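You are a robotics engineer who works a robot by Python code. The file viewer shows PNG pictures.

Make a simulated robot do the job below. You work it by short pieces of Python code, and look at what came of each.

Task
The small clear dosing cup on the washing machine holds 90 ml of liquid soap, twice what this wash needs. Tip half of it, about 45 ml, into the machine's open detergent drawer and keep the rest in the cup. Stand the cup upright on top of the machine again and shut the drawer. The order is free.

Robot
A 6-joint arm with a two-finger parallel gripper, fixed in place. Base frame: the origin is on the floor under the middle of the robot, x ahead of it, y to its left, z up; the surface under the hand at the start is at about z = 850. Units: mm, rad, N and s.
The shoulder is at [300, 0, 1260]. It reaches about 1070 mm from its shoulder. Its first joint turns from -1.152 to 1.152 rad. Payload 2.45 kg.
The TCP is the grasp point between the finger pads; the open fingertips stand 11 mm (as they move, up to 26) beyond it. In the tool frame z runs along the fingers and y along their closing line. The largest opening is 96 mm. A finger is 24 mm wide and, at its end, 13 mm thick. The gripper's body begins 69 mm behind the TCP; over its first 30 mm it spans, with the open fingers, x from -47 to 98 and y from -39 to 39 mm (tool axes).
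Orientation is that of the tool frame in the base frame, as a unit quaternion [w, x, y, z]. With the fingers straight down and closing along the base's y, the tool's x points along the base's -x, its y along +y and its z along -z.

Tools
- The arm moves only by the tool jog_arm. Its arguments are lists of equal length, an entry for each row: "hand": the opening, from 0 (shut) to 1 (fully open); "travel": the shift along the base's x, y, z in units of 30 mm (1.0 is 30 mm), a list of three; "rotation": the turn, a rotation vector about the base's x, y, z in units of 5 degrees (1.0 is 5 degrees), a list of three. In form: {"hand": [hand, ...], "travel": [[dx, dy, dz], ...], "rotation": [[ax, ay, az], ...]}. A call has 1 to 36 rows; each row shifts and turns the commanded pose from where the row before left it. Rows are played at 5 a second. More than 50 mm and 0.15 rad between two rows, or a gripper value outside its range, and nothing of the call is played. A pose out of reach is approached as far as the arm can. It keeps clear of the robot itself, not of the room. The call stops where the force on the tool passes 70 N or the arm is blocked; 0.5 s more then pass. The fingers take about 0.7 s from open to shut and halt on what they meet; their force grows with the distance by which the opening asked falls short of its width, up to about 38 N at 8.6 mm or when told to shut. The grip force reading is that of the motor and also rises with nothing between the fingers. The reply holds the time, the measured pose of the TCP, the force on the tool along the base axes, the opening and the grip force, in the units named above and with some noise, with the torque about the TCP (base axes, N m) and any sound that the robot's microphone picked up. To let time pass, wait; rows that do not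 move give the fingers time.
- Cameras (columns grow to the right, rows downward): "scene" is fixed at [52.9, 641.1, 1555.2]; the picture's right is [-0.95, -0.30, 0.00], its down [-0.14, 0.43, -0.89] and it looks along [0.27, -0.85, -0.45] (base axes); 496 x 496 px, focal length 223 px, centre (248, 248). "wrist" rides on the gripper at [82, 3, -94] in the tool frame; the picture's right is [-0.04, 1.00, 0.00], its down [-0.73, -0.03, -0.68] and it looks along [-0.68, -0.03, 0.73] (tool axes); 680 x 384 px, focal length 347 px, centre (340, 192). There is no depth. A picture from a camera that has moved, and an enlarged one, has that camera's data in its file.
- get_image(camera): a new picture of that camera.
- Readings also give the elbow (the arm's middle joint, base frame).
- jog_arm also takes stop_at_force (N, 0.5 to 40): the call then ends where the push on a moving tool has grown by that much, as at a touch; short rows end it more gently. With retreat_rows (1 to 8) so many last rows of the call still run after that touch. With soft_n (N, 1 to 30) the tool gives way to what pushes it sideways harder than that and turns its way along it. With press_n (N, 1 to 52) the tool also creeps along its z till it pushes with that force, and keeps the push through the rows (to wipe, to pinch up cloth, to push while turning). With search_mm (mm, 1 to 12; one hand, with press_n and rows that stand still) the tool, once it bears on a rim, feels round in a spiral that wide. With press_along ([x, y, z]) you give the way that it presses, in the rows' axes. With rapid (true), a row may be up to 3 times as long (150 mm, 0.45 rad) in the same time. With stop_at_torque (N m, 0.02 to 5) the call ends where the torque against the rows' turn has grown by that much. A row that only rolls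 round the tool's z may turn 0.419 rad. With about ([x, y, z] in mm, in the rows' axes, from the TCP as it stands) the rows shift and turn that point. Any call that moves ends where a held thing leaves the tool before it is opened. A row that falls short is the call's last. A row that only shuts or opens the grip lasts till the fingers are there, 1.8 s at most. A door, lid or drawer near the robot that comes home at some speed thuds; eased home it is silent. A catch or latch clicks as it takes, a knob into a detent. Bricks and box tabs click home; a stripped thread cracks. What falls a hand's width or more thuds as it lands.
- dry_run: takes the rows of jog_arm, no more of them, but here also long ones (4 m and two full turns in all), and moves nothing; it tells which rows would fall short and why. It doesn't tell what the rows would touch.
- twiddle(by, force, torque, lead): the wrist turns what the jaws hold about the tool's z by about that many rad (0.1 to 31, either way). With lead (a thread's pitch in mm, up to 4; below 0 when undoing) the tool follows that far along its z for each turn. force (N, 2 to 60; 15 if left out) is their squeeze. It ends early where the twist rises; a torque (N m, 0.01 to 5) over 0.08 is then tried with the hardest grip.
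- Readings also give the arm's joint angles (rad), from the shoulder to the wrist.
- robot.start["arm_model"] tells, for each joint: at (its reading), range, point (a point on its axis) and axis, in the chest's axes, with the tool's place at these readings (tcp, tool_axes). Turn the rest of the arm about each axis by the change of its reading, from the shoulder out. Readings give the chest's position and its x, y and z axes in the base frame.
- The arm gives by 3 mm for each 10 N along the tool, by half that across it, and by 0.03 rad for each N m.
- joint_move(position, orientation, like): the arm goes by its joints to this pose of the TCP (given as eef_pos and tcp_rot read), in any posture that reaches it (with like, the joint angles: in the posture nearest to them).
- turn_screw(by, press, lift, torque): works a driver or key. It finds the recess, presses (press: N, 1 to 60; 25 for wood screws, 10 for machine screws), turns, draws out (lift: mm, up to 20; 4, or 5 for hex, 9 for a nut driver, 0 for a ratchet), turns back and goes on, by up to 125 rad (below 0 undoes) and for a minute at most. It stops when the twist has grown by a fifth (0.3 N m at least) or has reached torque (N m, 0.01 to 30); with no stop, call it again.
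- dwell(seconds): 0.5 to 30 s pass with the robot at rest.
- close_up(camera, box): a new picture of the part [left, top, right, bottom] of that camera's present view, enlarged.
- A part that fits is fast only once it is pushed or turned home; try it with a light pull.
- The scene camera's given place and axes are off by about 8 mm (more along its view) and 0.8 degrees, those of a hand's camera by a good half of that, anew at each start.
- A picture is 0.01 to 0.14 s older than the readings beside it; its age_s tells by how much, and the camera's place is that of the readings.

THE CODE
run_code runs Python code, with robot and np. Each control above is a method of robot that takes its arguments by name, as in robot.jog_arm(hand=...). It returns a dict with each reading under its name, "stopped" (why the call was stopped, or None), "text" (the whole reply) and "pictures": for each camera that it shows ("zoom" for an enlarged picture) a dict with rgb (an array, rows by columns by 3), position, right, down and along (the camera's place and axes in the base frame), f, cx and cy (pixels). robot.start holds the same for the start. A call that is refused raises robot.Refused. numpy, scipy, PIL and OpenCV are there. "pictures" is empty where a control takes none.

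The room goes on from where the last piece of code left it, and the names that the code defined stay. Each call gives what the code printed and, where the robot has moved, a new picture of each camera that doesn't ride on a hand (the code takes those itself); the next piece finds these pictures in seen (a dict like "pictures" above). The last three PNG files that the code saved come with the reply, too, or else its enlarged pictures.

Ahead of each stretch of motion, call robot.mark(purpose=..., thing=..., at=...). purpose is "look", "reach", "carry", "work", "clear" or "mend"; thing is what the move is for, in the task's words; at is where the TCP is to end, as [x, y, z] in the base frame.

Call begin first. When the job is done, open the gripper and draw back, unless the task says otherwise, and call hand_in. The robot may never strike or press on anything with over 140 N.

Request:
begin()

```text
The code runs in /workdir/runs/start0.
time_s: 0.0
eef_pos: [843.1, -477.8, 887.9]
tcp_rot: [-0.001, 0.0, 1.0, 0.001]
wrist_force: [0.2, -0.4, -0.1]
moment: [-0.02, 0.02, 0.0]
width: 96.1
grip_force: 0.1
joint angles: [0.723, 0.799, 0.0, 1.208, 0.0, -2.005, -0.723]
elbow: [560.6, -232.6, 981.1]
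chest position: [300.8, -0.6, 1259.6]
chest axes: [[1.0, 0.0, -0.001], [0.0, 1.0, 0.0003], [0.001, -0.0003, 1.0]]
at 0 s; pictures: scene
```

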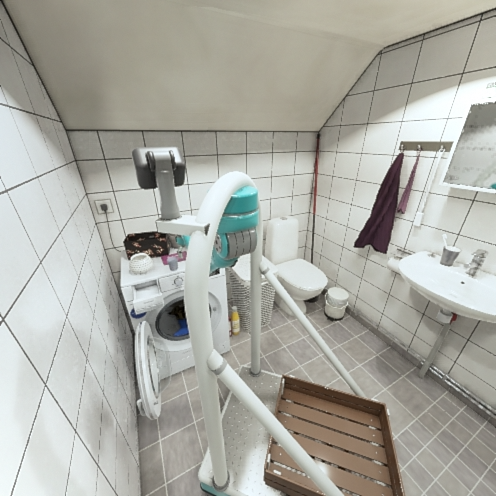

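```python
print(robot.start.keys())
for k,v in robot.start.items():
    if k!='pictures': print(k, v)
from PIL import Image
def save(p,name):
    Image.fromarray(np.asarray(p['rgb']).astype(np.uint8)).save(name)
def info(p):
    print({k:(np.round(v,4).tolist() if not isinstance(v,str) else v) for k,v in p.items() if k!='rgb'}, p['rgb'].shape)
w=robot.get_image(camera='wrist'); print(w['pictures'].keys())
W0=w['pictures']['wrist']; info(W0); save(W0,'w0.png')
z=robot.close_up(camera='scene',box=[110,215,230,335]); Z0=z['pictures']['zoom']; info(Z0); save(Z0,'z0.png')
S0=robot.start['pictures']['scene']; info(S0)
```

```text
dict_keys(['stopped', 'text', 'time_s', 'eef_pos', 'tcp_rot', 'wrist_force', 'moment', 'width', 'grip_force', 'joint angles', 'elbow', 'chest position', 'chest axes', 'pictures', 'arm_model'])
stopped None
text time_s: 0.0
eef_pos: [843.1, -477.8, 887.9]
tcp_rot: [-0.001, 0.0, 1.0, 0.001]
wrist_force: [0.2, -0.4, -0.1]
moment: [-0.02, 0.02, 0.0]
width: 96.1
grip_force: 0.1
joint angles: [0.723, 0.799, 0.0, 1.208, 0.0, -2.005, -0.723]
elbow: [560.6, -232.6, 981.1]
chest position: [300.8, -0.6, 1259.6]
chest axes: [[1.0, 0.0, -0.001], [0.0, 1.0, 0.0003], [0.001, -0.0003, 1.0]]
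time_s 0.0
eef_pos [843.1, -477.8, 887.9]
tcp_rot [-0.001, 0.0, 1.0, 0.001]
wrist_force [0.2, -0.4, -0.1]
moment [-0.02, 0.02, 0.0]
width 96.1
grip_force 0.1
joint angles [0.723, 0.799, 0.0, 1.208, 0.0, -2.005, -0.723]
elbow [560.6, -232.6, 981.1]
chest position [300.8, -0.6, 1259.6]
chest axes [[1.0, 0.0, -0.001], [0.0, 1.0, 0.0003], [0.001, -0.0003, 1.0]]
arm_model {'at': [0.72204, 0.79849, 0.0, 1.20777, 0.0, -2.00608, -0.72187], 'range': [[-1.11701, 1.11701], [-1.46608, 2.16421], [0.0, 0.0], [0.03491, 2.56563], [-2.86234, 2.86234], [-2.00713, 2.00713], [-3.00197, 3.00197]], 'point': [[-1.3, 0.5, 99.4], [-1.2, 0.4, -0.6], [70.7, -62.8, -93.7], [259.9, -229.4, -281.5], [358.9, -316.5, -265.4], [541.4, -477.3, -151.9], [541.5, -477.4, -221.9]], 'axis': [[0.001, -0.0003, -1.0], [-0.6609, -0.7505, -0.0004], [0.0, 0.0, 0.0], [-0.6609, -0.7505, -0.0004], [0.6801, -0.5991, 0.4226], [-0.6609, -0.7505, -0.0004], [0.001, -0.0004, -1.0]], 'slides': [False, False, False, False, False, False, False], 'tcp': [541.6, -477.4, -373.5], 'tool_axes': [[-1.0, 0.0001, -0.001], [0.0001, 1.0, -0.0004], [0.001, -0.0004, -1.0]]}
dict_keys(['wrist'])
{'position': [761.3, -474.4, 979.6], 'right': [0.0404, 0.9992, -0.0002], 'down': [0.7345, -0.0296, 0.678], 'along': [0.6774, -0.0276, -0.7351], 'f': 346.6, 'cx': 340.0, 'cy': 192.0, 'age_s': 0.032} (384, 680, 3)
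{'position': [52.9, 641.1, 1555.2], 'right': [-0.9524, -0.3049, 0.0], 'down': [-0.1374, 0.4291, -0.8927], 'along': [0.2722, -0.8503, -0.4506], 'f': 921.9, 'cx': 570.4, 'cy': 136.4, 'age_s': 0.099} (496, 496, 3)
{'position': [52.9, 641.1, 1555.2], 'right': [-0.9524, -0.3049, 0.0], 'down': [-0.1374, 0.4291, -0.8927], 'along': [0.2722, -0.8503, -0.4506], 'f': 223.0, 'cx': 248.0, 'cy': 248.0, 'age_s': 0.099} (496, 496, 3)
at 0 s; pictures: w0.png, z0.png
```

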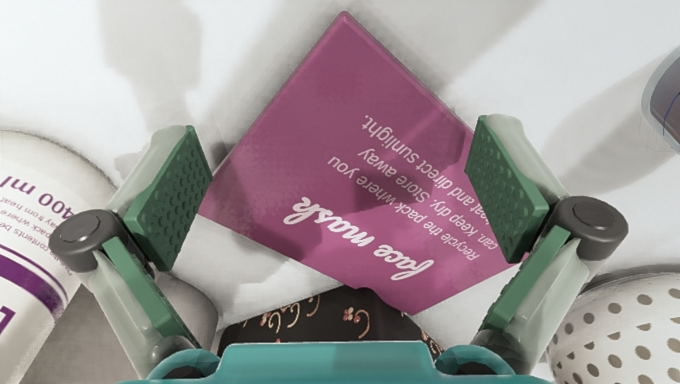

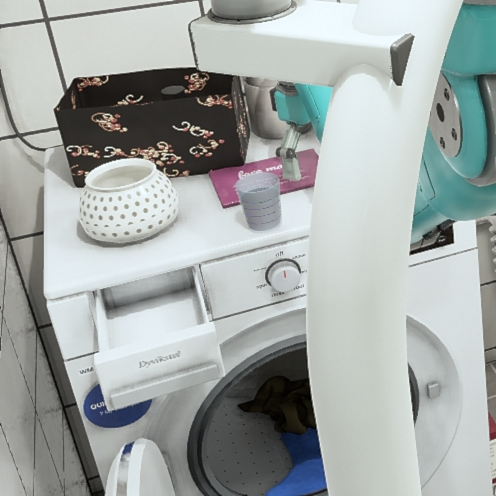

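```python
z=robot.close_up(camera='scene',box=[155,240,195,280]); Z1=z['pictures']['zoom']; info(Z1); save(Z1,'z1.png')
z=robot.close_up(camera='scene',box=[118,262,183,327]); Z2=z['pictures']['zoom']; info(Z2); save(Z2,'z2.png')
z=robot.close_up(camera='wrist',box=[560,0,680,200]); Z3=z['pictures']['zoom']; info(Z3); save(Z3,'z3.png')
```

```text
{'position': [52.9, 641.1, 1555.2], 'right': [-0.9524, -0.3049, 0.0], 'down': [-0.1374, 0.4291, -0.8927], 'along': [0.2722, -0.8503, -0.4506], 'f': 2765.6, 'cx': 1153.2, 'cy': 99.2, 'age_s': 0.099} (496, 496, 3)
{'position': [52.9, 641.1, 1555.2], 'right': [-0.9524, -0.3049, 0.0], 'down': [-0.1374, 0.4291, -0.8927], 'along': [0.2722, -0.8503, -0.4506], 'f': 1701.9, 'cx': 992.0, 'cy': -106.8, 'age_s': 0.099} (496, 496, 3)
{'position': [761.3, -474.4, 979.6], 'right': [0.0404, 0.9992, -0.0002], 'down': [0.7345, -0.0296, 0.678], 'along': [0.6774, -0.0276, -0.7351], 'f': 665.5, 'cx': 27.2, 'cy': 368.6, 'age_s': 0.032} (384, 680, 3)
at 0 s; pictures: z1.png, z2.png, z3.png
```

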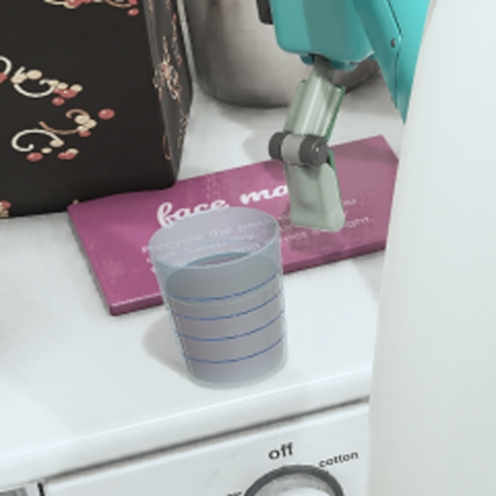

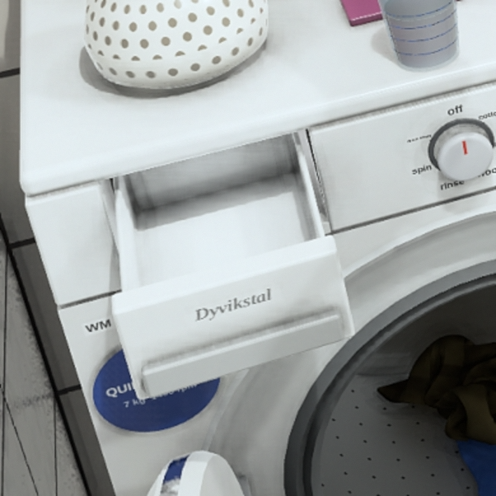

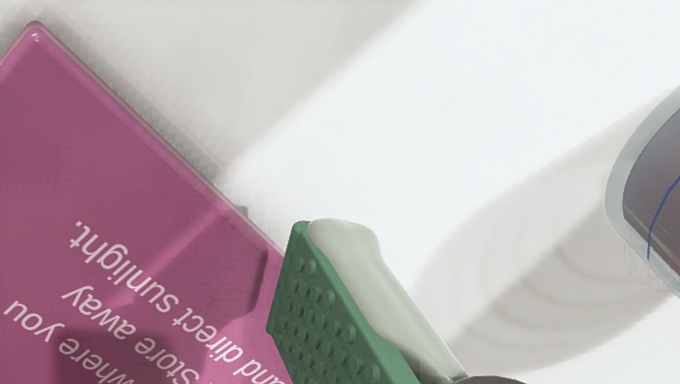

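```python
def ray(p,u,v):
    d=np.array(p['along'])+np.array(p['right'])*(u-p['cx'])/p['f']+np.array(p['down'])*(v-p['cy'])/p['f']
    return np.array(p['position'],float), d/np.linalg.norm(d)
def onz(p,u,v,z):
    o,d=ray(p,u,v); return o+d*(z-o[2])/d[2]
def proj(p,X):
    r=np.array(X,float)-np.array(p['position'])
    zz=r@np.array(p['along'])
    return np.stack([p['cx']+p['f']*(r@np.array(p['right']))/zz, p['cy']+p['f']*(r@np.array(p['down']))/zz],-1)
def tri(obs):
    A=np.zeros((3,3));b=np.zeros(3)
    for p,u,v in obs:
        o,d=ray(p,u,v);M=np.eye(3)-np.outer(d,d);A+=M;b+=M@o
    X=np.linalg.solve(A,b)
    return X,[np.round(proj(p,X)-[u,v],1) for p,u,v in obs]
np.set_printoptions(precision=1,suppress=True,linewidth=160)
print('cup base',onz(Z1,236,365,850), onz(Z1,185,372,850),onz(Z1,289,357,850),onz(Z1,240,389,850))
print('mask corners', onz(Z1,110,308,856),onz(Z1,68,202,856),onz(Z1,383,135,856))
print('mask wrist', onz(W0,345,11,856),onz(W0,197,212,856),onz(W0,415,315,856))
print('cup edge wrist', onz(W0,641,100,850))
print('machine corner FL', onz(Z0,46,294,850),'front', onz(Z0,200,256,850),onz(Z0,305,229,850), 'backL',onz(Z0,46,150,850))
print('pot', onz(Z0,130,228,850))
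print('tcp in scene', proj(Z1,[843.1,-477.8+55,887.9-11]))
for z in (850,840,830,820):
  print(z,'drawer front top', onz(Z2,113,297,z),onz(Z2,333,237,z),'root',onz(Z2,113,180,z),onz(Z2,307,131,z))
```

```text
cup base [ 808.7 -289.6  850. ] [ 828.  -276.9  850. ] [ 788.7 -303.5  850. ] [ 794.6 -272.1  850. ]
mask corners [ 891.2 -307.7  856. ] [ 979.  -391.9  856. ] [ 863.3 -508.5  856. ]
mask wrist [ 794.7 -474.1  856. ] [ 886.2 -552.8  856. ] [ 997.9 -429.9  856. ]
cup edge wrist [ 834.6 -354.3  850. ]
machine corner FL [977.  -64.5 850. ] front [ 846.  -195.7  850. ] [ 748.1 -297.9  850. ] backL [1287.5 -378.5  850. ]
pot [ 985.9 -224.6  850. ]
tcp in scene [322.4 177.6]
850 drawer front top [831.7  11.9 850. ] [738.3 -80.4 850. ] root [922.3 -87.  850. ] [ 832.9 -177.2  850. ]
840 drawer front top [842.7   3.  840. ] [748.  -90.7 840. ] root [934.6 -97.3 840. ] [ 843.9 -188.8  840. ]
830 drawer front top [853.7  -5.9 830. ] [ 757.7 -100.9  830. ] root [ 946.9 -107.6  830. ] [ 855.  -200.4  830. ]
820 drawer front top [864.8 -14.9 820. ] [ 767.5 -111.1  820. ] root [ 959.2 -117.9  820. ] [ 866.1 -212.   820. ]
at 0 s; pictures: none, as the robot has not moved
```

```python
from scipy.spatial.transform import Rotation as Rot, Slerp
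from scipy.optimize import least_squares
import cv2
def corr(p,rv,dp=np.zeros(3)):
    q=dict(p);R=Rot.from_rotvec(rv).as_matrix()
    for k in('right','down','along'): q[k]=R@np.array(p[k])
    q['position']=np.array(p['position'])+dp
    return q
A=onz(W0,886.2*0+197,212,855);B=onz(W0,415,315,855);C=onz(W0,345,11,855);D=B+C-A
pts=[(A,(383,135)),(B,(68,202)),(D,(110,308)),(np.array([843.1,-477.8+54,877]),(320,229))]
def res(x):
    q=corr(Z1,x[:3],x[3:])
    r=[(proj(q,X)-np.array(uv))/6 for X,uv in pts]
    return np.concatenate(r+[x[:3]/0.012,x[3:]/8])
s=least_squares(res,np.zeros(6),x_scale=[.01]*3+[8]*3);SC=s.x;print(np.degrees(SC[:3]),SC[3:],res(SC)[:8]*6)
sc=lambda p:corr(p,SC[:3],SC[3:])
z0,z1,z2=sc(Z0),sc(Z1),sc(Z2)
print('cup base',onz(z1,236,364,850))
e=[onz(z0,46,294,850),onz(z0,200,256,850),onz(z0,305,229,850)];print('edge',e)
print('pot', onz(z0,130,222,850))
for z in (850,840,830,820):
  print(z,'drawer front top', onz(z2,113,297,z),onz(z2,333,237,z),'root',onz(z2,113,180,z),onz(z2,307,131,z))
AM=robot.start['arm_model'];CH=np.array(robot.start['chest position']);CA=np.array(robot.start['chest axes']).T
def fk(q):
    R=np.eye(3);t=np.zeros(3);P=[]
    for i in range(7):
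        a=np.array(AM['axis'][i]);p=np.array(AM['point'][i]);P.append(CH+CA@(R@p+t))
        if np.linalg.norm(a)<.5: continue
        Ri=Rot.from_rotvec(a/np.linalg.norm(a)*(q[i]-AM['at'][i])).as_matrix()
        t=R@(p-Ri@p)+t;R=R@Ri
    return CH+CA@(R@np.array(AM['tcp'])+t), CA@R@np.array(AM['tool_axes']).T, P
def ik(p,R,q0):
    idx=[0,1,3,4,5,6]
    def f(x):
        q=np.zeros(7);q[idx]=x;pp,RR,_=fk(q)
        return np.r_[pp-p,300*Rot.from_matrix(RR@R.T).as_rotvec()]
    s=least_squares(f,np.array(q0)[idx]);q=np.zeros(7);q[idx]=s.x;return q
def Rq(q): return Rot.from_quat([q[1],q[2],q[3],q[0]]).as_matrix()
def Rtool(head,pitch):
    h=np.radians(head);t=np.radians(pitch)
    z=np.array([np.cos(h)*np.cos(t),np.sin(h)*np.cos(t),-np.sin(t)]);y=np.array([-np.sin(h),np.cos(h),0])
    return np.stack([np.cross(y,z),y,z],1)
q0=robot.start['joint angles']
np.set_printoptions(precision=2)
for nm,p,R in [('pre',[750,-260,950],Rtool(-44,45)),('grasp',[828,-332,886],Rtool(-44,38))]:
    q=ik(np.array(p,float),R,q0);print(nm,q,'elbow',fk(q)[2][3],'wrist',fk(q)[2][5])
hd=np.array([np.cos(np.radians(-44)),np.sin(np.radians(-44)),0])
for sg in(1,-1):
    R=Rot.from_rotvec(hd*sg*np.radians(62)).as_matrix()@Rtool(-44,38)
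    p=np.array([865,-140,895])+sg*40*np.array([.7,.714,0])
    q=ik(p,R,q0);print(sg,q,'elbow',fk(q)[2][3],'wrist',fk(q)[2][5])
z=robot.close_up(camera='scene',box=[60,240,260,440]); Z4=z['pictures']['zoom']; save(Z4,'z4.png')
```

```text
[-0.8  0.1  0. ] [ 1.1 -6.1  3. ] [-3.9  3.4 -0.1  5.7 12.  -1.6 -8.3 -8.5]
cup base [ 826.8 -327.8  850. ]
edge [array([993.6, -93. , 850. ]), array([ 862.8, -229.2,  850. ]), array([ 764.5, -335.8,  850. ])]
pot [1017.7 -272.5  850. ]
850 drawer front top [844.6 -14.5 850. ] [ 751.3 -109.9  850. ] root [ 938.4 -116.3  850. ] [ 849.1 -210.   850. ]
840 drawer front top [855.8 -23.7 840. ] [ 761.1 -120.4  840. ] root [ 950.9 -126.9  840. ] [ 860.3 -221.9  840. ]
830 drawer front top [866.9 -32.8 830. ] [ 771. -131.  830.] root [ 963.4 -137.5  830. ] [ 871.5 -233.8  830. ]
820 drawer front top [878.1 -42.  820. ] [ 780.8 -141.5  820. ] root [ 975.9 -148.1  820. ] [ 882.8 -245.8  820. ]
pre [ 0.42  0.12  0.    2.36 -0.25 -1.72  0.21] elbow [384.99 -38.42 821.81] wrist [ 637.24 -151.17 1106.68]
grasp [ 0.48  0.16  0.    2.04 -0.23 -1.31  0.24] elbow [396.92 -51.11 825.61] wrist [ 702.34 -210.72 1022.41]
1 [ 0.2  -0.04  0.    2.09  0.05 -0.78  1.13] elbow [321.95  -4.68 812.49] wrist [683.67 -76.82 958.95]
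-1 [-0.08  0.18  0.    1.82 -1.26 -1.59 -0.06] elbow [421.33   9.48 828.9 ] wrist [795.04  39.39 959.06]
at 0 s; pictures: z4.png
```

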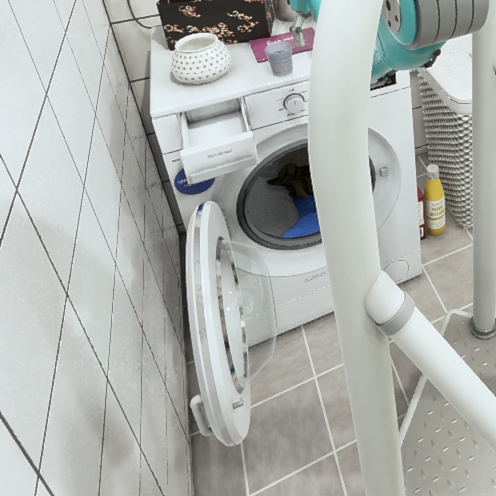

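```python
HEAD=-43.3
NIN=np.array([np.cos(np.radians(HEAD)),np.sin(np.radians(HEAD)),0]);LEFT=np.array([-NIN[1],NIN[0],0]);UP=np.array([0,0,1.])
state={'r':robot.start}
def pose(r=None):
    r=r or state['r'];return np.array(r['eef_pos'],float),Rq(r['tcp_rot'])
def rows(poses,p0=None,R0=None):
    if p0 is None:p0,R0=pose()
    H=[];T=[];W=[]
    for p,R,h in poses:
        T.append(((p-p0)/30).tolist());W.append((np.degrees(Rot.from_matrix(R@R0.T).as_rotvec())/5).tolist());H.append(float(h));p0,R0=p,R
    return dict(hand=H,travel=T,rotation=W)
def show(r):
    print(r['text'])
def go(poses,p0=None,R0=None,**kw):
    r=robot.jog_arm(**rows(poses,p0,R0),**kw);state['r']=r;show(r);return r
ease=lambda t:0.5-0.5*np.cos(np.pi*t)
def bez(P,t):
    P=[np.array(p,float) for p in P]
    while len(P)>1:P=[a*(1-t)+b*t for a,b in zip(P[:-1],P[1:])]
    return P[0]
def sl(R0,R1,t): return Rot.from_rotvec(Rot.from_matrix(R1@R0.T).as_rotvec()*t).as_matrix()@R0
GP=np.array([[x,s*y,z] for x in(-12,12) for s in(-1,1) for y,z in((48,11),(61,11),(48,-10),(48,-26),(75,-35),(55,-60))]+[[x,y,z] for x in(-47,0,50,98) for y in(-39,0,39) for z in(-69,-99)],float)
CUP=np.array([826.8,-327.8,850])
def cupclear(p,R):
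    X=GP@R.T+p;dr=np.maximum(np.linalg.norm(X[:,:2]-CUP[:2],axis=1)-32,0);dz=np.maximum(X[:,2]-925,0)
    return np.min(np.hypot(dr,dz)),X[:,2].min()
p0,R0=pose();PITCH=40
RG=Rtool(HEAD,PITCH);RPRE=Rtool(HEAD,46)
PRE=CUP+[0,0,36]-RG[:,2]*100
N=16;path=[];q=q0
for i in range(1,N+1):
    t=ease(i/N);p=bez([p0,p0+[-25,5,115],PRE+[30,-75,75],PRE],t);R=sl(R0,RPRE,t);path.append((p,R,1))
    q=ik(p,R,q);print(i,p,q,np.round(cupclear(p,R)),fk(q)[2][3])
rw=rows(path);print(np.linalg.norm(rw['travel'],axis=1)*30,np.radians(np.linalg.norm(rw['rotation'],axis=1)*5))
print(robot.dry_run(**rw)['text'])
```

```text
1 [ 842.38 -477.62  891.19] [ 0.72  0.8   0.    1.22  0.   -2.01 -0.71] [ 43. 880.] [ 560.98 -230.52  978.79]
2 [ 840.28 -476.73  900.63] [ 0.73  0.79  0.    1.26  0.01 -2.03 -0.69] [ 42. 889.] [ 558.52 -229.86  975.98]
3 [ 836.94 -474.13  915.  ] [ 0.73  0.78  0.    1.32  0.02 -2.04 -0.66] [ 44. 902.] [ 554.71 -228.23  971.24]
4 [ 832.56 -468.56  932.45] [ 0.73  0.76  0.    1.41  0.04 -2.06 -0.61] [ 47. 918.] [ 549.83 -224.94  964.44]
5 [ 827.38 -458.87  950.79] [ 0.73  0.73  0.    1.51  0.05 -2.08 -0.54] [ 39. 935.] [ 544.07 -219.18  955.41]
6 [ 821.61 -444.43  967.78] [ 0.72  0.7   0.    1.62  0.06 -2.09 -0.46] [ 35. 951.] [ 537.44 -210.19  944.01]
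7 [ 815.42 -425.41  981.43] [ 0.71  0.65  0.    1.74  0.07 -2.09 -0.38] [ 39. 963.] [ 529.71 -197.42  930.31]
8 [ 808.95 -402.78  990.34] [ 0.69  0.6   0.    1.86  0.06 -2.07 -0.29] [ 46. 971.] [ 520.35 -180.71  914.65]
9 [ 802.34 -378.15  993.82] [ 0.65  0.54  0.    1.97  0.03 -2.05 -0.2 ] [ 49. 974.] [ 508.63 -160.46  897.74]
10 [ 795.74 -353.44  992.03] [ 0.62  0.47  0.    2.07 -0.01 -2.   -0.11] [ 48. 973.] [ 493.95 -137.79  880.6 ]
11 [ 789.36 -330.49  985.9 ] [ 0.57  0.4   0.    2.15 -0.06 -1.95 -0.03] [ 44. 967.] [ 476.28 -114.49  864.53]
12 [ 783.46 -310.75  976.98] [ 0.53  0.33  0.    2.21 -0.1  -1.88  0.04] [ 44. 959.] [456.68 -92.76 850.77]
13 [ 778.37 -295.14  967.17] [ 0.5   0.27  0.    2.25 -0.15 -1.82  0.1 ] [ 48. 950.] [437.33 -74.57 840.2 ]
14 [ 774.42 -284.02  958.42] [ 0.47  0.22  0.    2.27 -0.19 -1.77  0.15] [ 50. 942.] [420.99 -61.23 833.05]
15 [ 771.91 -277.44  952.41] [ 0.45  0.19  0.    2.29 -0.21 -1.73  0.19] [ 51. 935.] [410.12 -53.23 829.05]
16 [ 771.05 -275.26  950.28] [ 0.44  0.18  0.    2.29 -0.22 -1.72  0.2 ] [ 52. 932.] [406.32 -50.58 827.77]
[ 3.37  9.71 14.98 18.84 21.38 23.03 24.22 25.16 25.74 25.64 24.6  22.45 19.13 14.68  9.26  3.17] [0.01 0.03 0.05 0.07 0.08 0.09 0.1  0.1  0.1  0.1  0.09 0.08 0.07 0.05 0.03 0.01]
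would fall short: row 2, 3, 4, 5, 6, 7 (row 2: joint 5 at its end (1 is at the shoulder); short by 7.0 mm and 0.017 rad; another posture of the arm reaches the last pose)
at 0 s; pictures: scene
```

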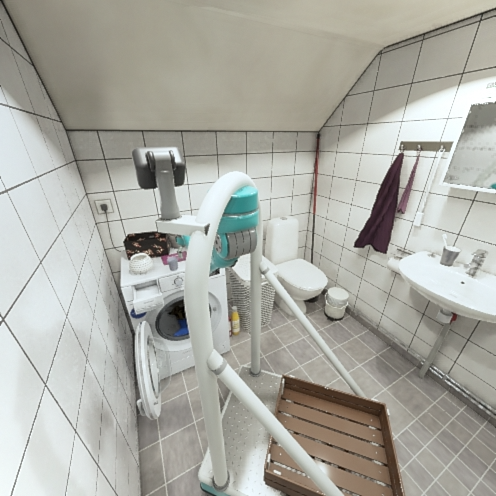

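```python
path=[];q=q0
for i in range(1,N+1):
    t=ease(i/N);p=bez([p0,p0+[-25,5,110],PRE+[30,-75,65],PRE],t);R=sl(R0,RPRE,1-(1-t)**1.9);path.append((p,R,1))
    q=ik(p,R,q);print(i,p,q,np.round(cupclear(p,R)))
rw=rows(path);print(np.radians(np.linalg.norm(rw['rotation'],axis=1)*5))
d=robot.dry_run(**rw)['text'];print(d)
```

```text
1 [ 842.38 -477.62  891.04] [ 0.72  0.8   0.    1.22  0.01 -2.01 -0.71] [ 43. 880.]
2 [ 840.28 -476.73  900.06] [ 0.73  0.78  0.    1.28  0.02 -2.01 -0.67] [ 42. 887.]
3 [ 836.94 -474.13  913.74] [ 0.73  0.75  0.    1.37  0.04 -2.01 -0.6 ] [ 42. 899.]
4 [ 832.56 -468.56  930.3 ] [ 0.74  0.71  0.    1.48  0.06 -2.   -0.52] [ 45. 914.]
5 [ 827.38 -458.87  947.62] [ 0.74  0.67  0.    1.6   0.07 -1.98 -0.42] [ 40. 930.]
6 [ 821.61 -444.43  963.59] [ 0.73  0.62  0.    1.73  0.07 -1.96 -0.32] [ 34. 944.]
7 [ 815.42 -425.41  976.37] [ 0.7   0.56  0.    1.85  0.05 -1.93 -0.22] [ 34. 957.]
8 [ 808.95 -402.78  984.71] [ 0.67  0.5   0.    1.96  0.02 -1.9  -0.12] [ 41. 966.]
9 [ 802.34 -378.15  988.06] [ 0.63  0.44  0.    2.06 -0.03 -1.86 -0.04] [ 44. 969.]
10 [ 795.74 -353.44  986.62] [ 0.59  0.38  0.    2.13 -0.08 -1.83  0.03] [ 44. 969.]
11 [ 789.36 -330.49  981.29] [ 0.55  0.33  0.    2.19 -0.12 -1.8   0.09] [ 39. 964.]
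12 [ 783.46 -310.75  973.5 ] [ 0.51  0.28  0.    2.23 -0.16 -1.77  0.13] [ 39. 957.]
13 [ 778.37 -295.14  964.95] [ 0.48  0.23  0.    2.26 -0.19 -1.75  0.16] [ 45. 947.]
14 [ 774.42 -284.02  957.34] [ 0.46  0.2   0.    2.28 -0.21 -1.73  0.18] [ 49. 939.]
15 [ 771.91 -277.44  952.13] [ 0.44  0.18  0.    2.29 -0.22 -1.72  0.19] [ 51. 934.]
16 [ 771.05 -275.26  950.28] [ 0.44  0.18  0.    2.29 -0.22 -1.72  0.2 ] [ 52. 932.]
[0.02 0.06 0.09 0.11 0.13 0.13 0.13 0.12 0.1  0.07 0.05 0.03 0.02 0.01 0.   0.  ]
every row is in reach
at 0 s; pictures: scene
```

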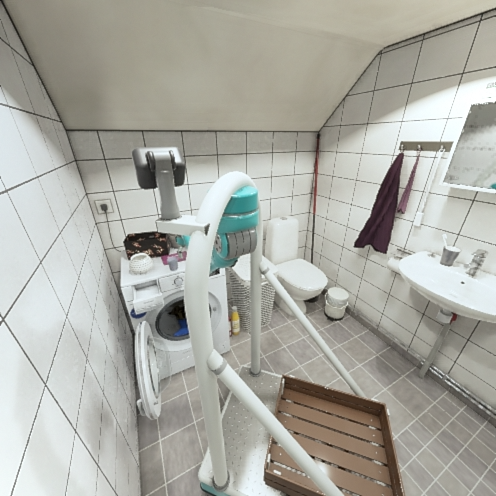

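```python
robot.mark(purpose='reach',thing='dosing cup',at=PRE.tolist())
r=go(path);CMD=(path[-1][0],path[-1][1])
W1=robot.get_image(camera='wrist')['pictures']['wrist'];info(W1);save(W1,'w1.png')
z=robot.close_up(camera='scene',box=[110,215,230,335]); Z5=z['pictures']['zoom']; save(Z5,'z5.png')
```

```text
time_s: 3.6
eef_pos: [769.9, -275.9, 948.3]
tcp_rot: [0.349, 0.341, 0.862, -0.138]
wrist_force: [-0.6, 0.1, -0.4]
moment: [-0.01, 0.03, 0.01]
width: 96.1
grip_force: 0.0
joint angles: [0.447, 0.166, 0.0, 2.29, -0.213, -1.709, 0.195]
elbow: [404.3, -49.1, 828.5]
joints allow a turn about the tool's z of: [2.793, -3.142]
chest position: [300.7, -0.3, 1259.7]
chest axes: [[1.0, 0.0, -0.0009], [0.0, 1.0, 0.0001], [0.0009, -0.0001, 1.0]]
{'position': [682.5, -188.4, 957.2], 'right': [0.7058, 0.7078, 0.0291], 'down': [0.0204, -0.0613, 0.9979], 'along': [0.7082, -0.7037, -0.0577], 'f': 346.6, 'cx': 340.0, 'cy': 192.0, 'age_s': 0.033} (384, 680, 3)
at 4 s; pictures: scene, w1.png, z5.png
```

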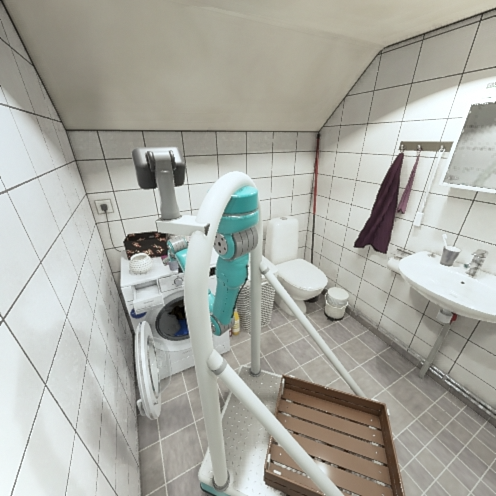

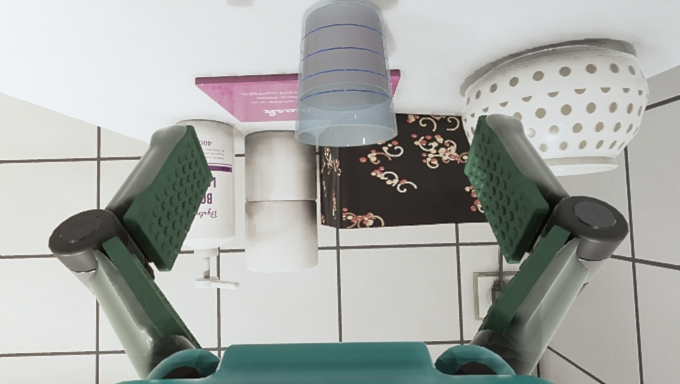

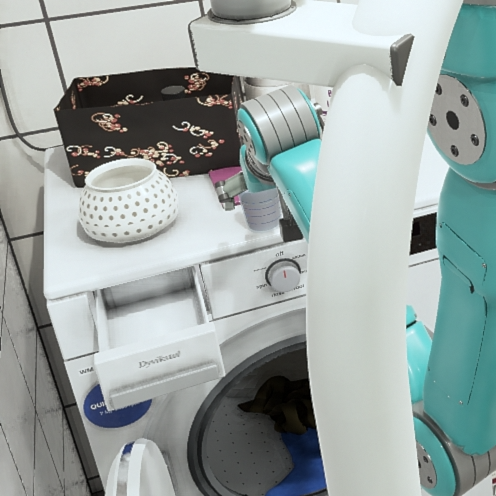

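```python
z=robot.close_up(camera='wrist',box=[210,0,480,152]); Z6=z['pictures']['zoom']; info(Z6); save(Z6,'z6.png')
z=robot.close_up(camera='wrist',box=[280,78,410,152]); Z7=z['pictures']['zoom']; info(Z7); save(Z7,'z7.png')
z=robot.close_up(camera='wrist',box=[280,0,410,78]); Z8=z['pictures']['zoom']; info(Z8); save(Z8,'z8.png')
```

```text
{'position': [682.5, -188.4, 957.2], 'right': [0.7058, 0.7078, 0.0291], 'down': [0.0204, -0.0613, 0.9979], 'along': [0.7082, -0.7037, -0.0577], 'f': 872.9, 'cx': 327.4, 'cy': 483.6, 'age_s': 0.033} (384, 680, 3)
{'position': [682.5, -188.4, 957.2], 'right': [0.7058, 0.7078, 0.0291], 'down': [0.0204, -0.0613, 0.9979], 'along': [0.7082, -0.7037, -0.0577], 'f': 1798.6, 'cx': 314.1, 'cy': 591.6, 'age_s': 0.033} (384, 680, 3)
{'position': [682.5, -188.4, 957.2], 'right': [0.7058, 0.7078, 0.0291], 'down': [0.0204, -0.0613, 0.9979], 'along': [0.7082, -0.7037, -0.0577], 'f': 1706.3, 'cx': 315.4, 'cy': 945.2, 'age_s': 0.033} (384, 680, 3)
at 4 s; pictures: z6.png, z7.png, z8.png
```

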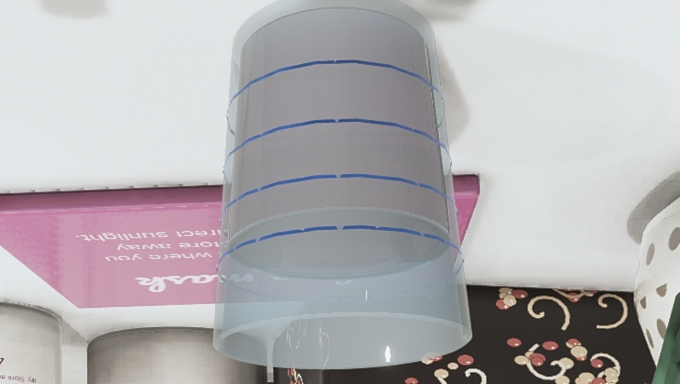

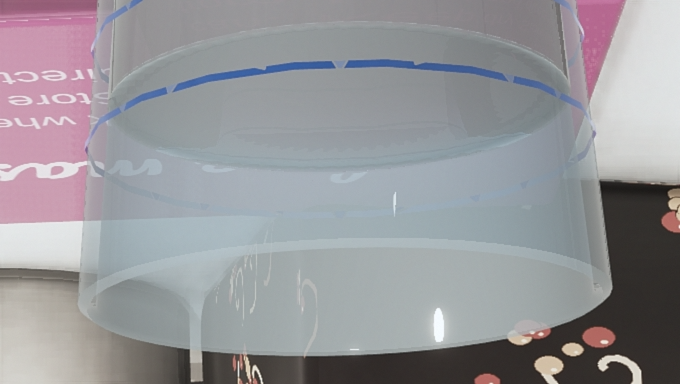

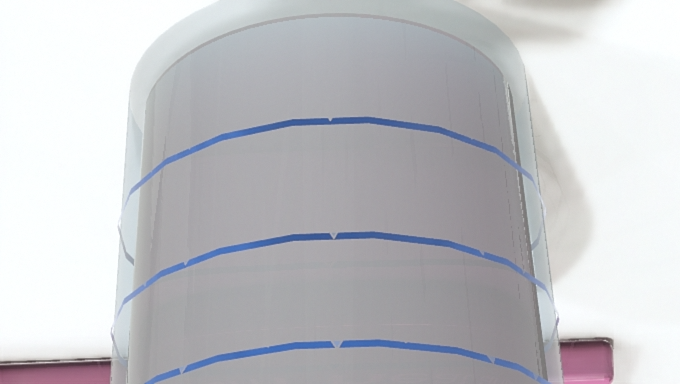

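```python
print('mask corner C',tri([(W0,345,11),(W1,196,79)]))
TH=np.linspace(0,2*np.pi,721)
def circ(c,z,r): return np.stack([c[0]+r*np.cos(TH),c[1]+r*np.sin(TH),np.full_like(TH,z)],1)
def dist(p,X,uv):
    P=proj(p,X);out=[]
    for u in uv:
        d=np.linalg.norm(P-u,axis=1);i=d.argmin();t=P[(i+1)%720]-P[(i-1)%720];t/=np.linalg.norm(t)
        out.append((t[0]*(u[1]-P[i,1])-t[1]*(u[0]-P[i,0]))/p['f']*1700)
    return np.array(out)
def res(x):
    c=x[:2];zb,rb,zr,rr,zl,rl,z4,r4,zf,rf=x[2:]
    return np.concatenate([
     dist(Z7,circ(c,zr,rr),np.array([(79,302),(612,288),(345,238),(345,356),(130,337),(560,324)])),
     dist(Z7,circ(c,zl,rl),np.array([(345,22),(345,171),(110,103),(567,90)])),
     dist(Z7,circ(c,z4,r4),np.array([(340,64),(340,214),(86,147),(596,133),(170,88),(510,78)])),
     dist(Z8,circ(c,zb,rb),np.array([(160,35),(132,75),(480,20),(515,48),(215,3),(445,3)])),
     dist(Z8,circ(c,zf,rf),np.array([(335,14),(150,90),(508,80),(200,48),(460,41)])),
     .1*dist(Z3,circ(c,zb,rb),np.array([(606,205),(620,145),(650,110),(625,243)])),
     [(zb-850)/1.5]])
s=least_squares(res,[827,-328,850,24,922,30,900,26,905,28,853,22]);print(s.x,'\n',res(s.x));X=s.x
c=X[:2];zb,rb,zr,rr,zl,rl,z4,r4,zf,rf=X[2:]
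vol=lambda h,r0,r1:np.pi*h/3*(r0*r0+r0*r1+r1*r1)/1000
print('vol',vol(zl-zf,rf,rl))
rin=lambda z:rf+(rl-rf)*(z-zf)/(zl-zf);rout=lambda z:rb+(rr-rb)*(z-zb)/(zr-zb)
for uv in [(332,120),(334,236),(336,344)]:
    zz=least_squares(lambda z:dist(Z8,circ(c,z[0],rout(z[0])+.3),np.array([uv])),[onz(Z8,*uv,0)[2]*0+862+(uv[1]-120)/9]).x[0];print('ring',zz,vol(zz-zf,rf,rin(zz)))
print('ring4',vol(z4-zf,rf,rin(z4)),'full',vol(zr-zf,rf,rin(zr)),rin(zr))
```

```text
mask corner C (array([ 800.06, -473.68,  841.71]), [array([1.3, 4.3]), array([-1.8, -0.7])])
[ 827.98 -326.85  843.94   24.31  935.33  100.71  950.36  180.58  895.63   28.55  846.48   22.71] 
 [ 15.51  11.79  63.4  -48.07 -20.58 -22.04  70.01 -70.73   2.03  -1.31  -1.4   -3.33   0.01   1.82   0.03  -1.09   2.1   -1.04  -2.11   0.35   2.68  -1.97
   1.37  -0.65   1.04  -1.38  -0.34  -0.49   0.37  -0.13   1.7   -4.04]
vol 4049.6137347581407
ring 872.4047322603301 157.0613653918244
ring 890.8173265133877 495.87272763953706
ring 904.8049151412807 943.3517673279698
ring4 628.702057081797 full 2696.3564180890744 157.73790012842252
at 4 s; pictures: none, as the robot has not moved
```

```python
def dist(p,X,uv):
    P=proj(p,X);out=[]
    for u in uv:
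        d=np.linalg.norm(P-u,axis=1);i=d.argmin()%720;t=P[(i+1)%720]-P[(i-1)%720];t/=np.linalg.norm(t)
        out.append((t[0]*(u[1]-P[i,1])-t[1]*(u[0]-P[i,0]))/p['f']*1700)
    return np.array(out)
c0=np.array([828,-327.])
def zat(p,u,v,c):
    o,d=ray(p,u,v);t=(c-o[:2])@d[:2]/(d[:2]@d[:2]);return (o+t*d)[2]
init=[828,-327,845,24.3,zat(Z7,345,297,c0),30,zat(Z7,345,97,c0),26,zat(Z7,345,140,c0),28.5,847,22.5];print(init)
lo=np.array(init)-[30,30,15,4,10,5,10,5,10,5,15,4];hi=2*np.array(init)-lo
s=least_squares(res,init,bounds=(lo,hi),diff_step=1e-5);print(s.x,'\n',res(s.x));X=s.x
c=X[:2];zb,rb,zr,rr,zl,rl,z4,r4,zf,rf=X[2:]
print('vol',vol(zl-zf,rf,rl))
for uv in [(332,120),(334,236),(336,344)]:
    zz=least_squares(lambda z:dist(Z8,circ(c,z[0],rout(z[0])+.3),np.array([uv])),[862+(uv[1]-120)/9]).x[0];print('ring',zz,vol(zz-zf,rf,rin(zz)))
print('ring4',vol(z4-zf,rf,rin(z4)),'full',vol(zr-zf,rf,rin(zr)),rin(zr))
```

```text
[828, -327, 845, 24.3, np.float64(912.3764646448884), 30, np.float64(889.4013748167177), 26, np.float64(894.3658124743927), 28.5, 847, 22.5]
[ 827.99 -326.84  843.94   24.32  913.32   29.78  890.47   25.74  895.62   28.55  846.47   22.71] 
 [-0.26  0.3   0.18  1.11 -0.9  -0.03 -0.59 -0.71  0.41  0.01 -1.4  -3.33  0.13  1.7   0.06 -1.13  2.18 -0.95 -2.17  0.24  2.73 -2.    1.35 -0.53  0.95 -1.33
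 -0.41 -0.49  0.38 -0.11  1.69 -4.04]
vol 81.20928997888278
ring 859.8637368059435 22.58573678370049
ring 872.938871401951 46.40621394251705
ring 884.8820270309939 69.74697896734708
ring4 92.07547809190362 full 131.70208705666425 27.307595537121703
at 4 s; pictures: none, as the robot has not moved
```

```python
CUP=np.array([828,-327,845.]);G=CUP+[0,0,38]
P2=G-RG[:,2]*35
robot.mark(purpose='reach',thing='dosing cup',at=G.tolist())
p0,R0=CMD;N=6
path=[(p0+(P2-p0)*ease(i/N),sl(R0,RG,ease(i/N)),1) for i in range(1,N+1)]
r=go(path,*CMD);CMD=path[-1][:2];print(CMD[0],np.degrees(Rot.from_matrix(pose()[1]@RG.T).as_rotvec()))
W2=robot.get_image(camera='wrist')['pictures']['wrist'];info(W2);save(W2,'w2.png')
z=robot.close_up(camera='wrist',box=[180,70,500,250]); Z9=z['pictures']['zoom']; info(Z9); save(Z9,'z9.png')
```

```text
time_s: 5.6
eef_pos: [808.0, -307.6, 905.0]
tcp_rot: [0.392, 0.334, 0.843, -0.155]
wrist_force: [0.1, 0.0, 0.4]
moment: [-0.03, 0.02, 0.02]
width: 96.1
grip_force: 0.0
joint angles: [0.464, 0.136, 0.0, 2.136, -0.223, -1.426, 0.223]
elbow: [387.3, -46.5, 821.8]
joints allow a turn about the tool's z of: [2.793, -3.142]
chest position: [300.7, -0.3, 1259.7]
chest axes: [[1.0, 0.0, -0.0009], [0.0, 1.0, 0.0001], [0.0009, -0.0001, 1.0]]
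[ 808.49 -308.61  905.5 ] [0.11 0.08 0.09]
{'position': [720.2, -220.1, 901.6], 'right': [0.7033, 0.7102, 0.03], 'down': [-0.0515, 0.0089, 0.9986], 'along': [0.709, -0.7039, 0.0428], 'f': 346.6, 'cx': 340.0, 'cy': 192.0, 'age_s': 0.044} (384, 680, 3)
{'position': [720.2, -220.1, 901.6], 'right': [0.7033, 0.7102, 0.03], 'down': [-0.0515, 0.0089, 0.9986], 'along': [0.709, -0.7039, 0.0428], 'f': 736.5, 'cx': 340.0, 'cy': 260.0, 'age_s': 0.044} (384, 680, 3)
at 6 s; pictures: scene, w2.png, z9.png
```

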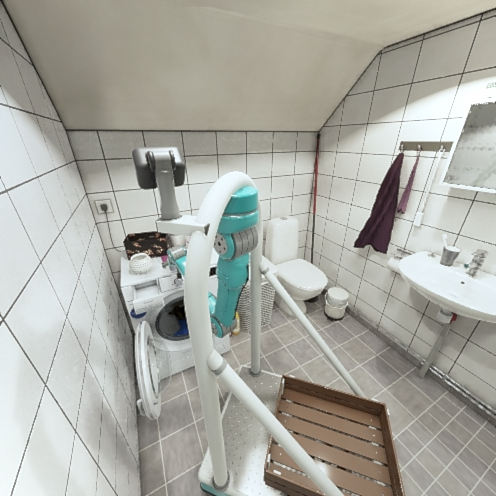

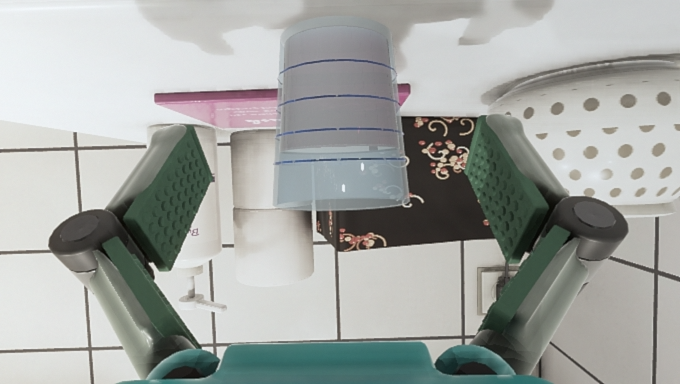

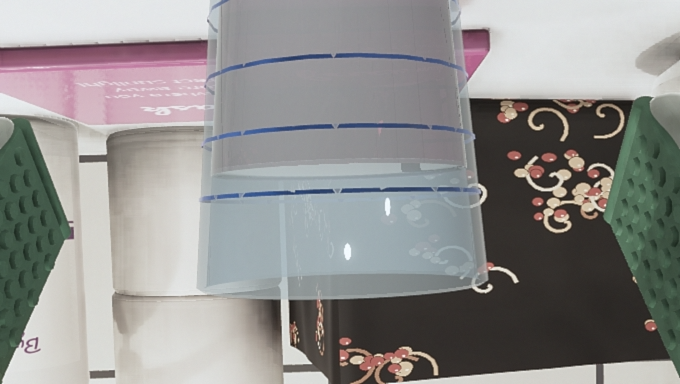

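```python
R2pose=pose()
z=robot.close_up(camera='wrist',box=[250,5,430,110]); Z10=z['pictures']['zoom']; save(Z10,'z10.png')
z=robot.close_up(camera='wrist',box=[250,120,430,220]); Z11=z['pictures']['zoom']; save(Z11,'z11.png')
z=robot.close_up(camera='wrist',box=[140,80,300,190]); Z12=z['pictures']['zoom']; save(Z12,'z12.png')
for p in(Z10,Z11,Z12):print(p['f'],p['cx'],p['cy'])
```

```text
1267.6 340.0 683.9
1309.4 340.0 275.1
1209.9 758.9 391.0
at 6 s; pictures: z10.png, z11.png, z12.png
```

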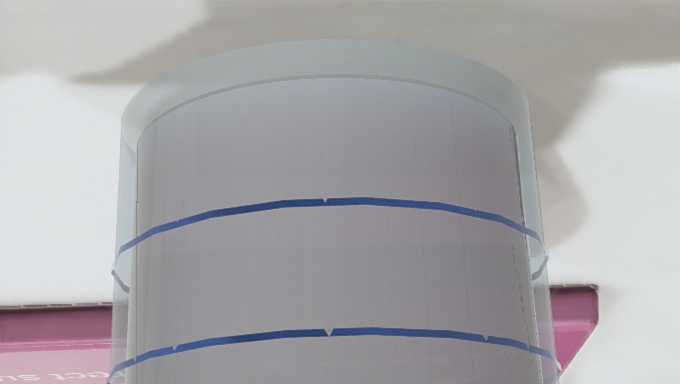

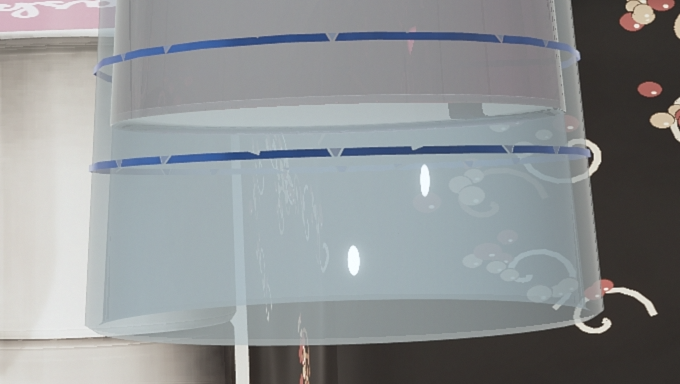

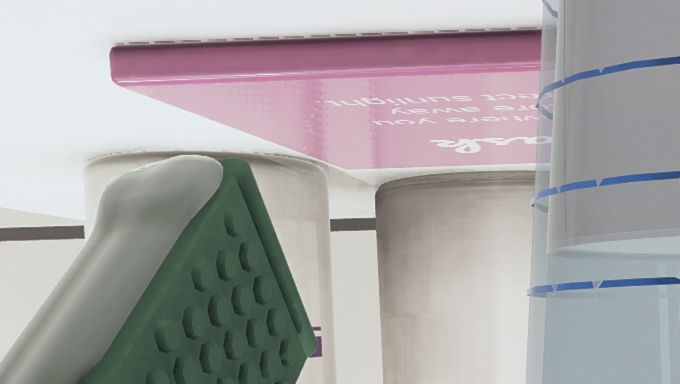

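```python
def wc(p,m):
    M=np.stack([p['right'],p['down'],p['along']],1).astype(float);u,_,vt=np.linalg.svd(M);M=u@vt
    M2=M@Rot.from_rotvec(m[:3]).as_matrix();q=dict(p)
    q['right'],q['down'],q['along']=M2.T;q['position']=np.array(p['position'])+M@m[3:6];return q
pT,RT=R2pose
A_=np.array
def res(x,verbose=False):
    m=x[:6];c=x[6:8];zb,rb,zr,rr,zl,rl,zf,rf,z1_,z2_,z3_,z4=x[8:20];Cm=x[20:23];hw,zt=x[23:25]
    ro=lambda z:rb+(rr-rb)*(z-zb)/(zr-zb)+.5
    z7,z8,z10,z11,z12,z3,w0,w1,w2=[wc(p,m) for p in(Z7,Z8,Z10,Z11,Z12,Z3,W0,W1,W2)]
    out=[dist(z7,circ(c,zr,rr),A_([(79,302),(612,288),(345,238),(345,356),(130,337),(560,324)])),
     dist(z7,circ(c,zl,rl),A_([(345,21),(345,171),(110,103),(567,90)])),
     dist(z7,circ(c,z4,ro(z4)),A_([(340,64),(340,214),(86,147),(596,133),(170,88),(510,78)])),
     dist(z8,circ(c,zb,rb),A_([(160,35),(132,75),(480,20),(515,48),(215,3),(445,3)])),
     dist(z8,circ(c,zf,rf),A_([(335,14),(150,90),(508,80),(200,48),(460,41)])),
     dist(z8,circ(c,z1_,ro(z1_)),A_([(332,120)])),dist(z8,circ(c,z2_,ro(z2_)),A_([(334,236)])),dist(z8,circ(c,z3_,ro(z3_)),A_([(336,344)])),
     dist(z10,circ(c,zb,rb),A_([(325,39),(122,118),(528,103),(200,60),(450,54)])),
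     dist(z10,circ(c,zf,rf),A_([(325,75),(137,143),(514,128)])),
     dist(z10,circ(c,z1_,ro(z1_)),A_([(325,201),(111,268),(548,256)])),dist(z10,circ(c,z2_,ro(z2_)),A_([(329,331)])),
     dist(z11,circ(c,z3_,ro(z3_)),A_([(333,37)])),dist(z11,circ(c,z4,ro(z4)),A_([(336,152)])),
     dist(z11,circ(c,zl,rl),A_([(335,96),(335,130)])),dist(z11,circ(c,zr,rr),A_([(345,345),(345,297)])),
     [(proj(z11,circ(c,zr,rr))[:,0].min()-85)*1.3,(proj(z11,circ(c,zr,rr))[:,0].max()-604)*1.3,(proj(z11,circ(c,zl,rl))[:,0].min()-111)*1.3,(proj(z11,circ(c,zl,rl))[:,0].max()-566)*1.3],
     .25*dist(z3,circ(c,zb,rb),A_([(606,205),(620,145),(650,110),(625,243)])),
     (proj(w0,Cm)-[345,13])*1.,(proj(w1,Cm)-[195.5,82])*1.,(proj(z12,Cm)-[112,80])*.3,
     [(zb-850)/2.,(hw-49)/.5,(zt-11)/1.],m[:3]/0.005,m[3:]/3]
    for t,uv in [((12,-hw,zt),(192,125)),((-12,-hw,zt),(213,178)),((12,hw,zt),(481,116)),((-12,hw,zt),(464,171))]:
        out.append((proj(w2,pT+RT@A_(t))-uv)*.6)
    if verbose:
        for o in out:print(np.round(o,1))
    return np.concatenate(out)
init=np.r_[np.zeros(6),828,-327,844,24.3,913.3,29.8,890.5,25.7,846.5,22.7,859.9,872.9,884.9,895.6,800,-474,848,49,11]
def jac(x):
    h=np.r_[[1e-4]*3,[.02]*22];return np.stack([(res(x+np.eye(25)[i]*h[i])-res(x-np.eye(25)[i]*h[i]))/2/h[i] for i in range(25)],1)
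s=least_squares(res,init,jac=jac,x_scale=np.r_[[.005]*3,[1]*22],loss='soft_l1',f_scale=2);X=s.x;res(X,True)
MC=X[:6];print('cam',np.degrees(MC[:3]),MC[3:]);print(X[6:])
c=X[6:8];zb,rb,zr,rr,zl,rl,zf,rf=X[8:16]
print('vol',vol(zl-zf,rf,rl),[vol(z-zf,rf,rin(z)) for z in X[16:20]],vol(zr-zf,rf,rin(zr)),rin(zr))
```

```text
[ 0.6  0.2  3.4  1.7 -1.2 -0.1]
[-1.   1.8 -1.5 -1.8]
[-0.4 -2.3 -1.5 -0.2  0.6 -0.9]
[ 1.5  0.8 -3.1  1.3  0.9 -3.7]
[ 0.8  0.4  2.3 -1.6 -0.6]
[0.2]
[-0.7]
[0.2]
[ 1.2  0.6  0.7  0.2 -1.2]
[ 0.3 -0.6 -0.3]
[-0.3 -0.6 -1.7]
[0.4]
[-0.1]
[-0.5]
[ 1.4 -0.1]
[-6.  -1.3]
[ 0.  -0.5  0.4 -1.7]
[-2.2  1.2  0.2  2.3]
[0.3 0.8]
[-0.8  1.7]
[-1.  -1.8]
[-0.5 -0.3  0.2]
[-1.3  0.3  0.1]
[0.3 1.7 2.2]
[0.2 0.2]
[-0.3  0.3]
[-0.4 -0.3]
[ 0.8 -0.1]
cam [-0.38  0.08  0.04] [0.87 5.11 6.56]
[ 834.47 -331.82  849.05   23.9   919.34   29.91  896.08   26.07  851.89   22.45  865.44  878.46  890.54  901.46  804.67 -473.35  854.7    48.83   11.23]
vol 81.84514401297885 [np.float64(22.542113694603838), np.float64(46.28494869125008), np.float64(70.23107607266115), np.float64(93.53757572090313)] 135.2255089915523 27.97195688355768
at 6 s; pictures: none, as the robot has not moved
```

```python
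d0=robot.dwell(seconds=1.5);show(d0)
CUP=np.array([834.5,-331.8,849.3]);G=CUP+[0,0,35]-RG[:,2]*3
robot.mark(purpose='reach',thing='dosing cup',at=G.tolist())
p0,R0=CMD;N=5
path=[(p0+(G-p0)*ease(i/N),RG,[1,.96,.9,.82,.74][i-1]) for i in range(1,N+1)]+[(G,RG,.66),(G,RG,.6),(G,RG,.54),(G,RG,.54),(G,RG,.54)]
r=go(path,*CMD);CMD=path[-1][:2];print(G,np.degrees(Rot.from_matrix(pose()[1]@RG.T).as_rotvec()))
W3=robot.get_image(camera='wrist')['pictures']['wrist'];info(W3);save(W3,'w3.png');R3pose=pose()
z=robot.close_up(camera='wrist',box=[130,45,550,282]); Z13=z['pictures']['zoom']; info(Z13); save(Z13,'z13.png')
```

```text
time_s: 7.1
eef_pos: [808.0, -307.6, 905.1]
tcp_rot: [0.392, 0.333, 0.843, -0.155]
wrist_force: [-0.4, 0.4, -0.5]
mean force: [-0.34, 0.12, -0.15]
moment: [0.02, 0.01, -0.02]
width: 96.1
grip_force: 0.1
joint angles: [0.464, 0.136, 0.0, 2.136, -0.223, -1.426, 0.223]
elbow: [387.3, -46.5, 821.8]
chest position: [300.7, -0.3, 1259.7]
chest axes: [[1.0, 0.0, -0.0009], [0.0, 1.0, 0.0001], [0.0009, -0.0001, 1.0]]
time_s: 9.9
eef_pos: [831.5, -328.1, 883.1]
tcp_rot: [0.391, 0.335, 0.842, -0.157]
wrist_force: [-0.5, 0.5, -0.1]
mean force: [-0.16, 0.09, -0.05]
moment: [-0.02, 0.03, -0.01]
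width: 54.4
grip_force: 9.6
joint angles: [0.478, 0.171, 0.0, 2.026, -0.218, -1.351, 0.229]
elbow: [403.3, -50.7, 828.4]
joints allow a turn about the tool's z of: [2.793, -3.142]
chest position: [300.7, -0.3, 1259.7]
chest axes: [[1.0, 0.0, -0.0009], [0.0, 1.0, 0.0001], [0.0009, -0.0001, 1.0]]
[ 832.83 -330.22  886.23] [-0.01  0.19 -0.16]
{'position': [744.8, -240.5, 879.8], 'right': [0.7047, 0.709, 0.0256], 'down': [-0.0493, 0.013, 0.9987], 'along': [0.7078, -0.705, 0.0442], 'f': 346.6, 'cx': 340.0, 'cy': 192.0, 'age_s': 0.046} (384, 680, 3)
{'position': [744.8, -240.5, 879.8], 'right': [0.7047, 0.709, 0.0256], 'down': [-0.0493, 0.013, 0.9987], 'along': [0.7078, -0.705, 0.0442], 'f': 561.2, 'cx': 340.0, 'cy': 238.1, 'age_s': 0.046} (384, 680, 3)
at 10 s; pictures: scene, w3.png, z13.png
```

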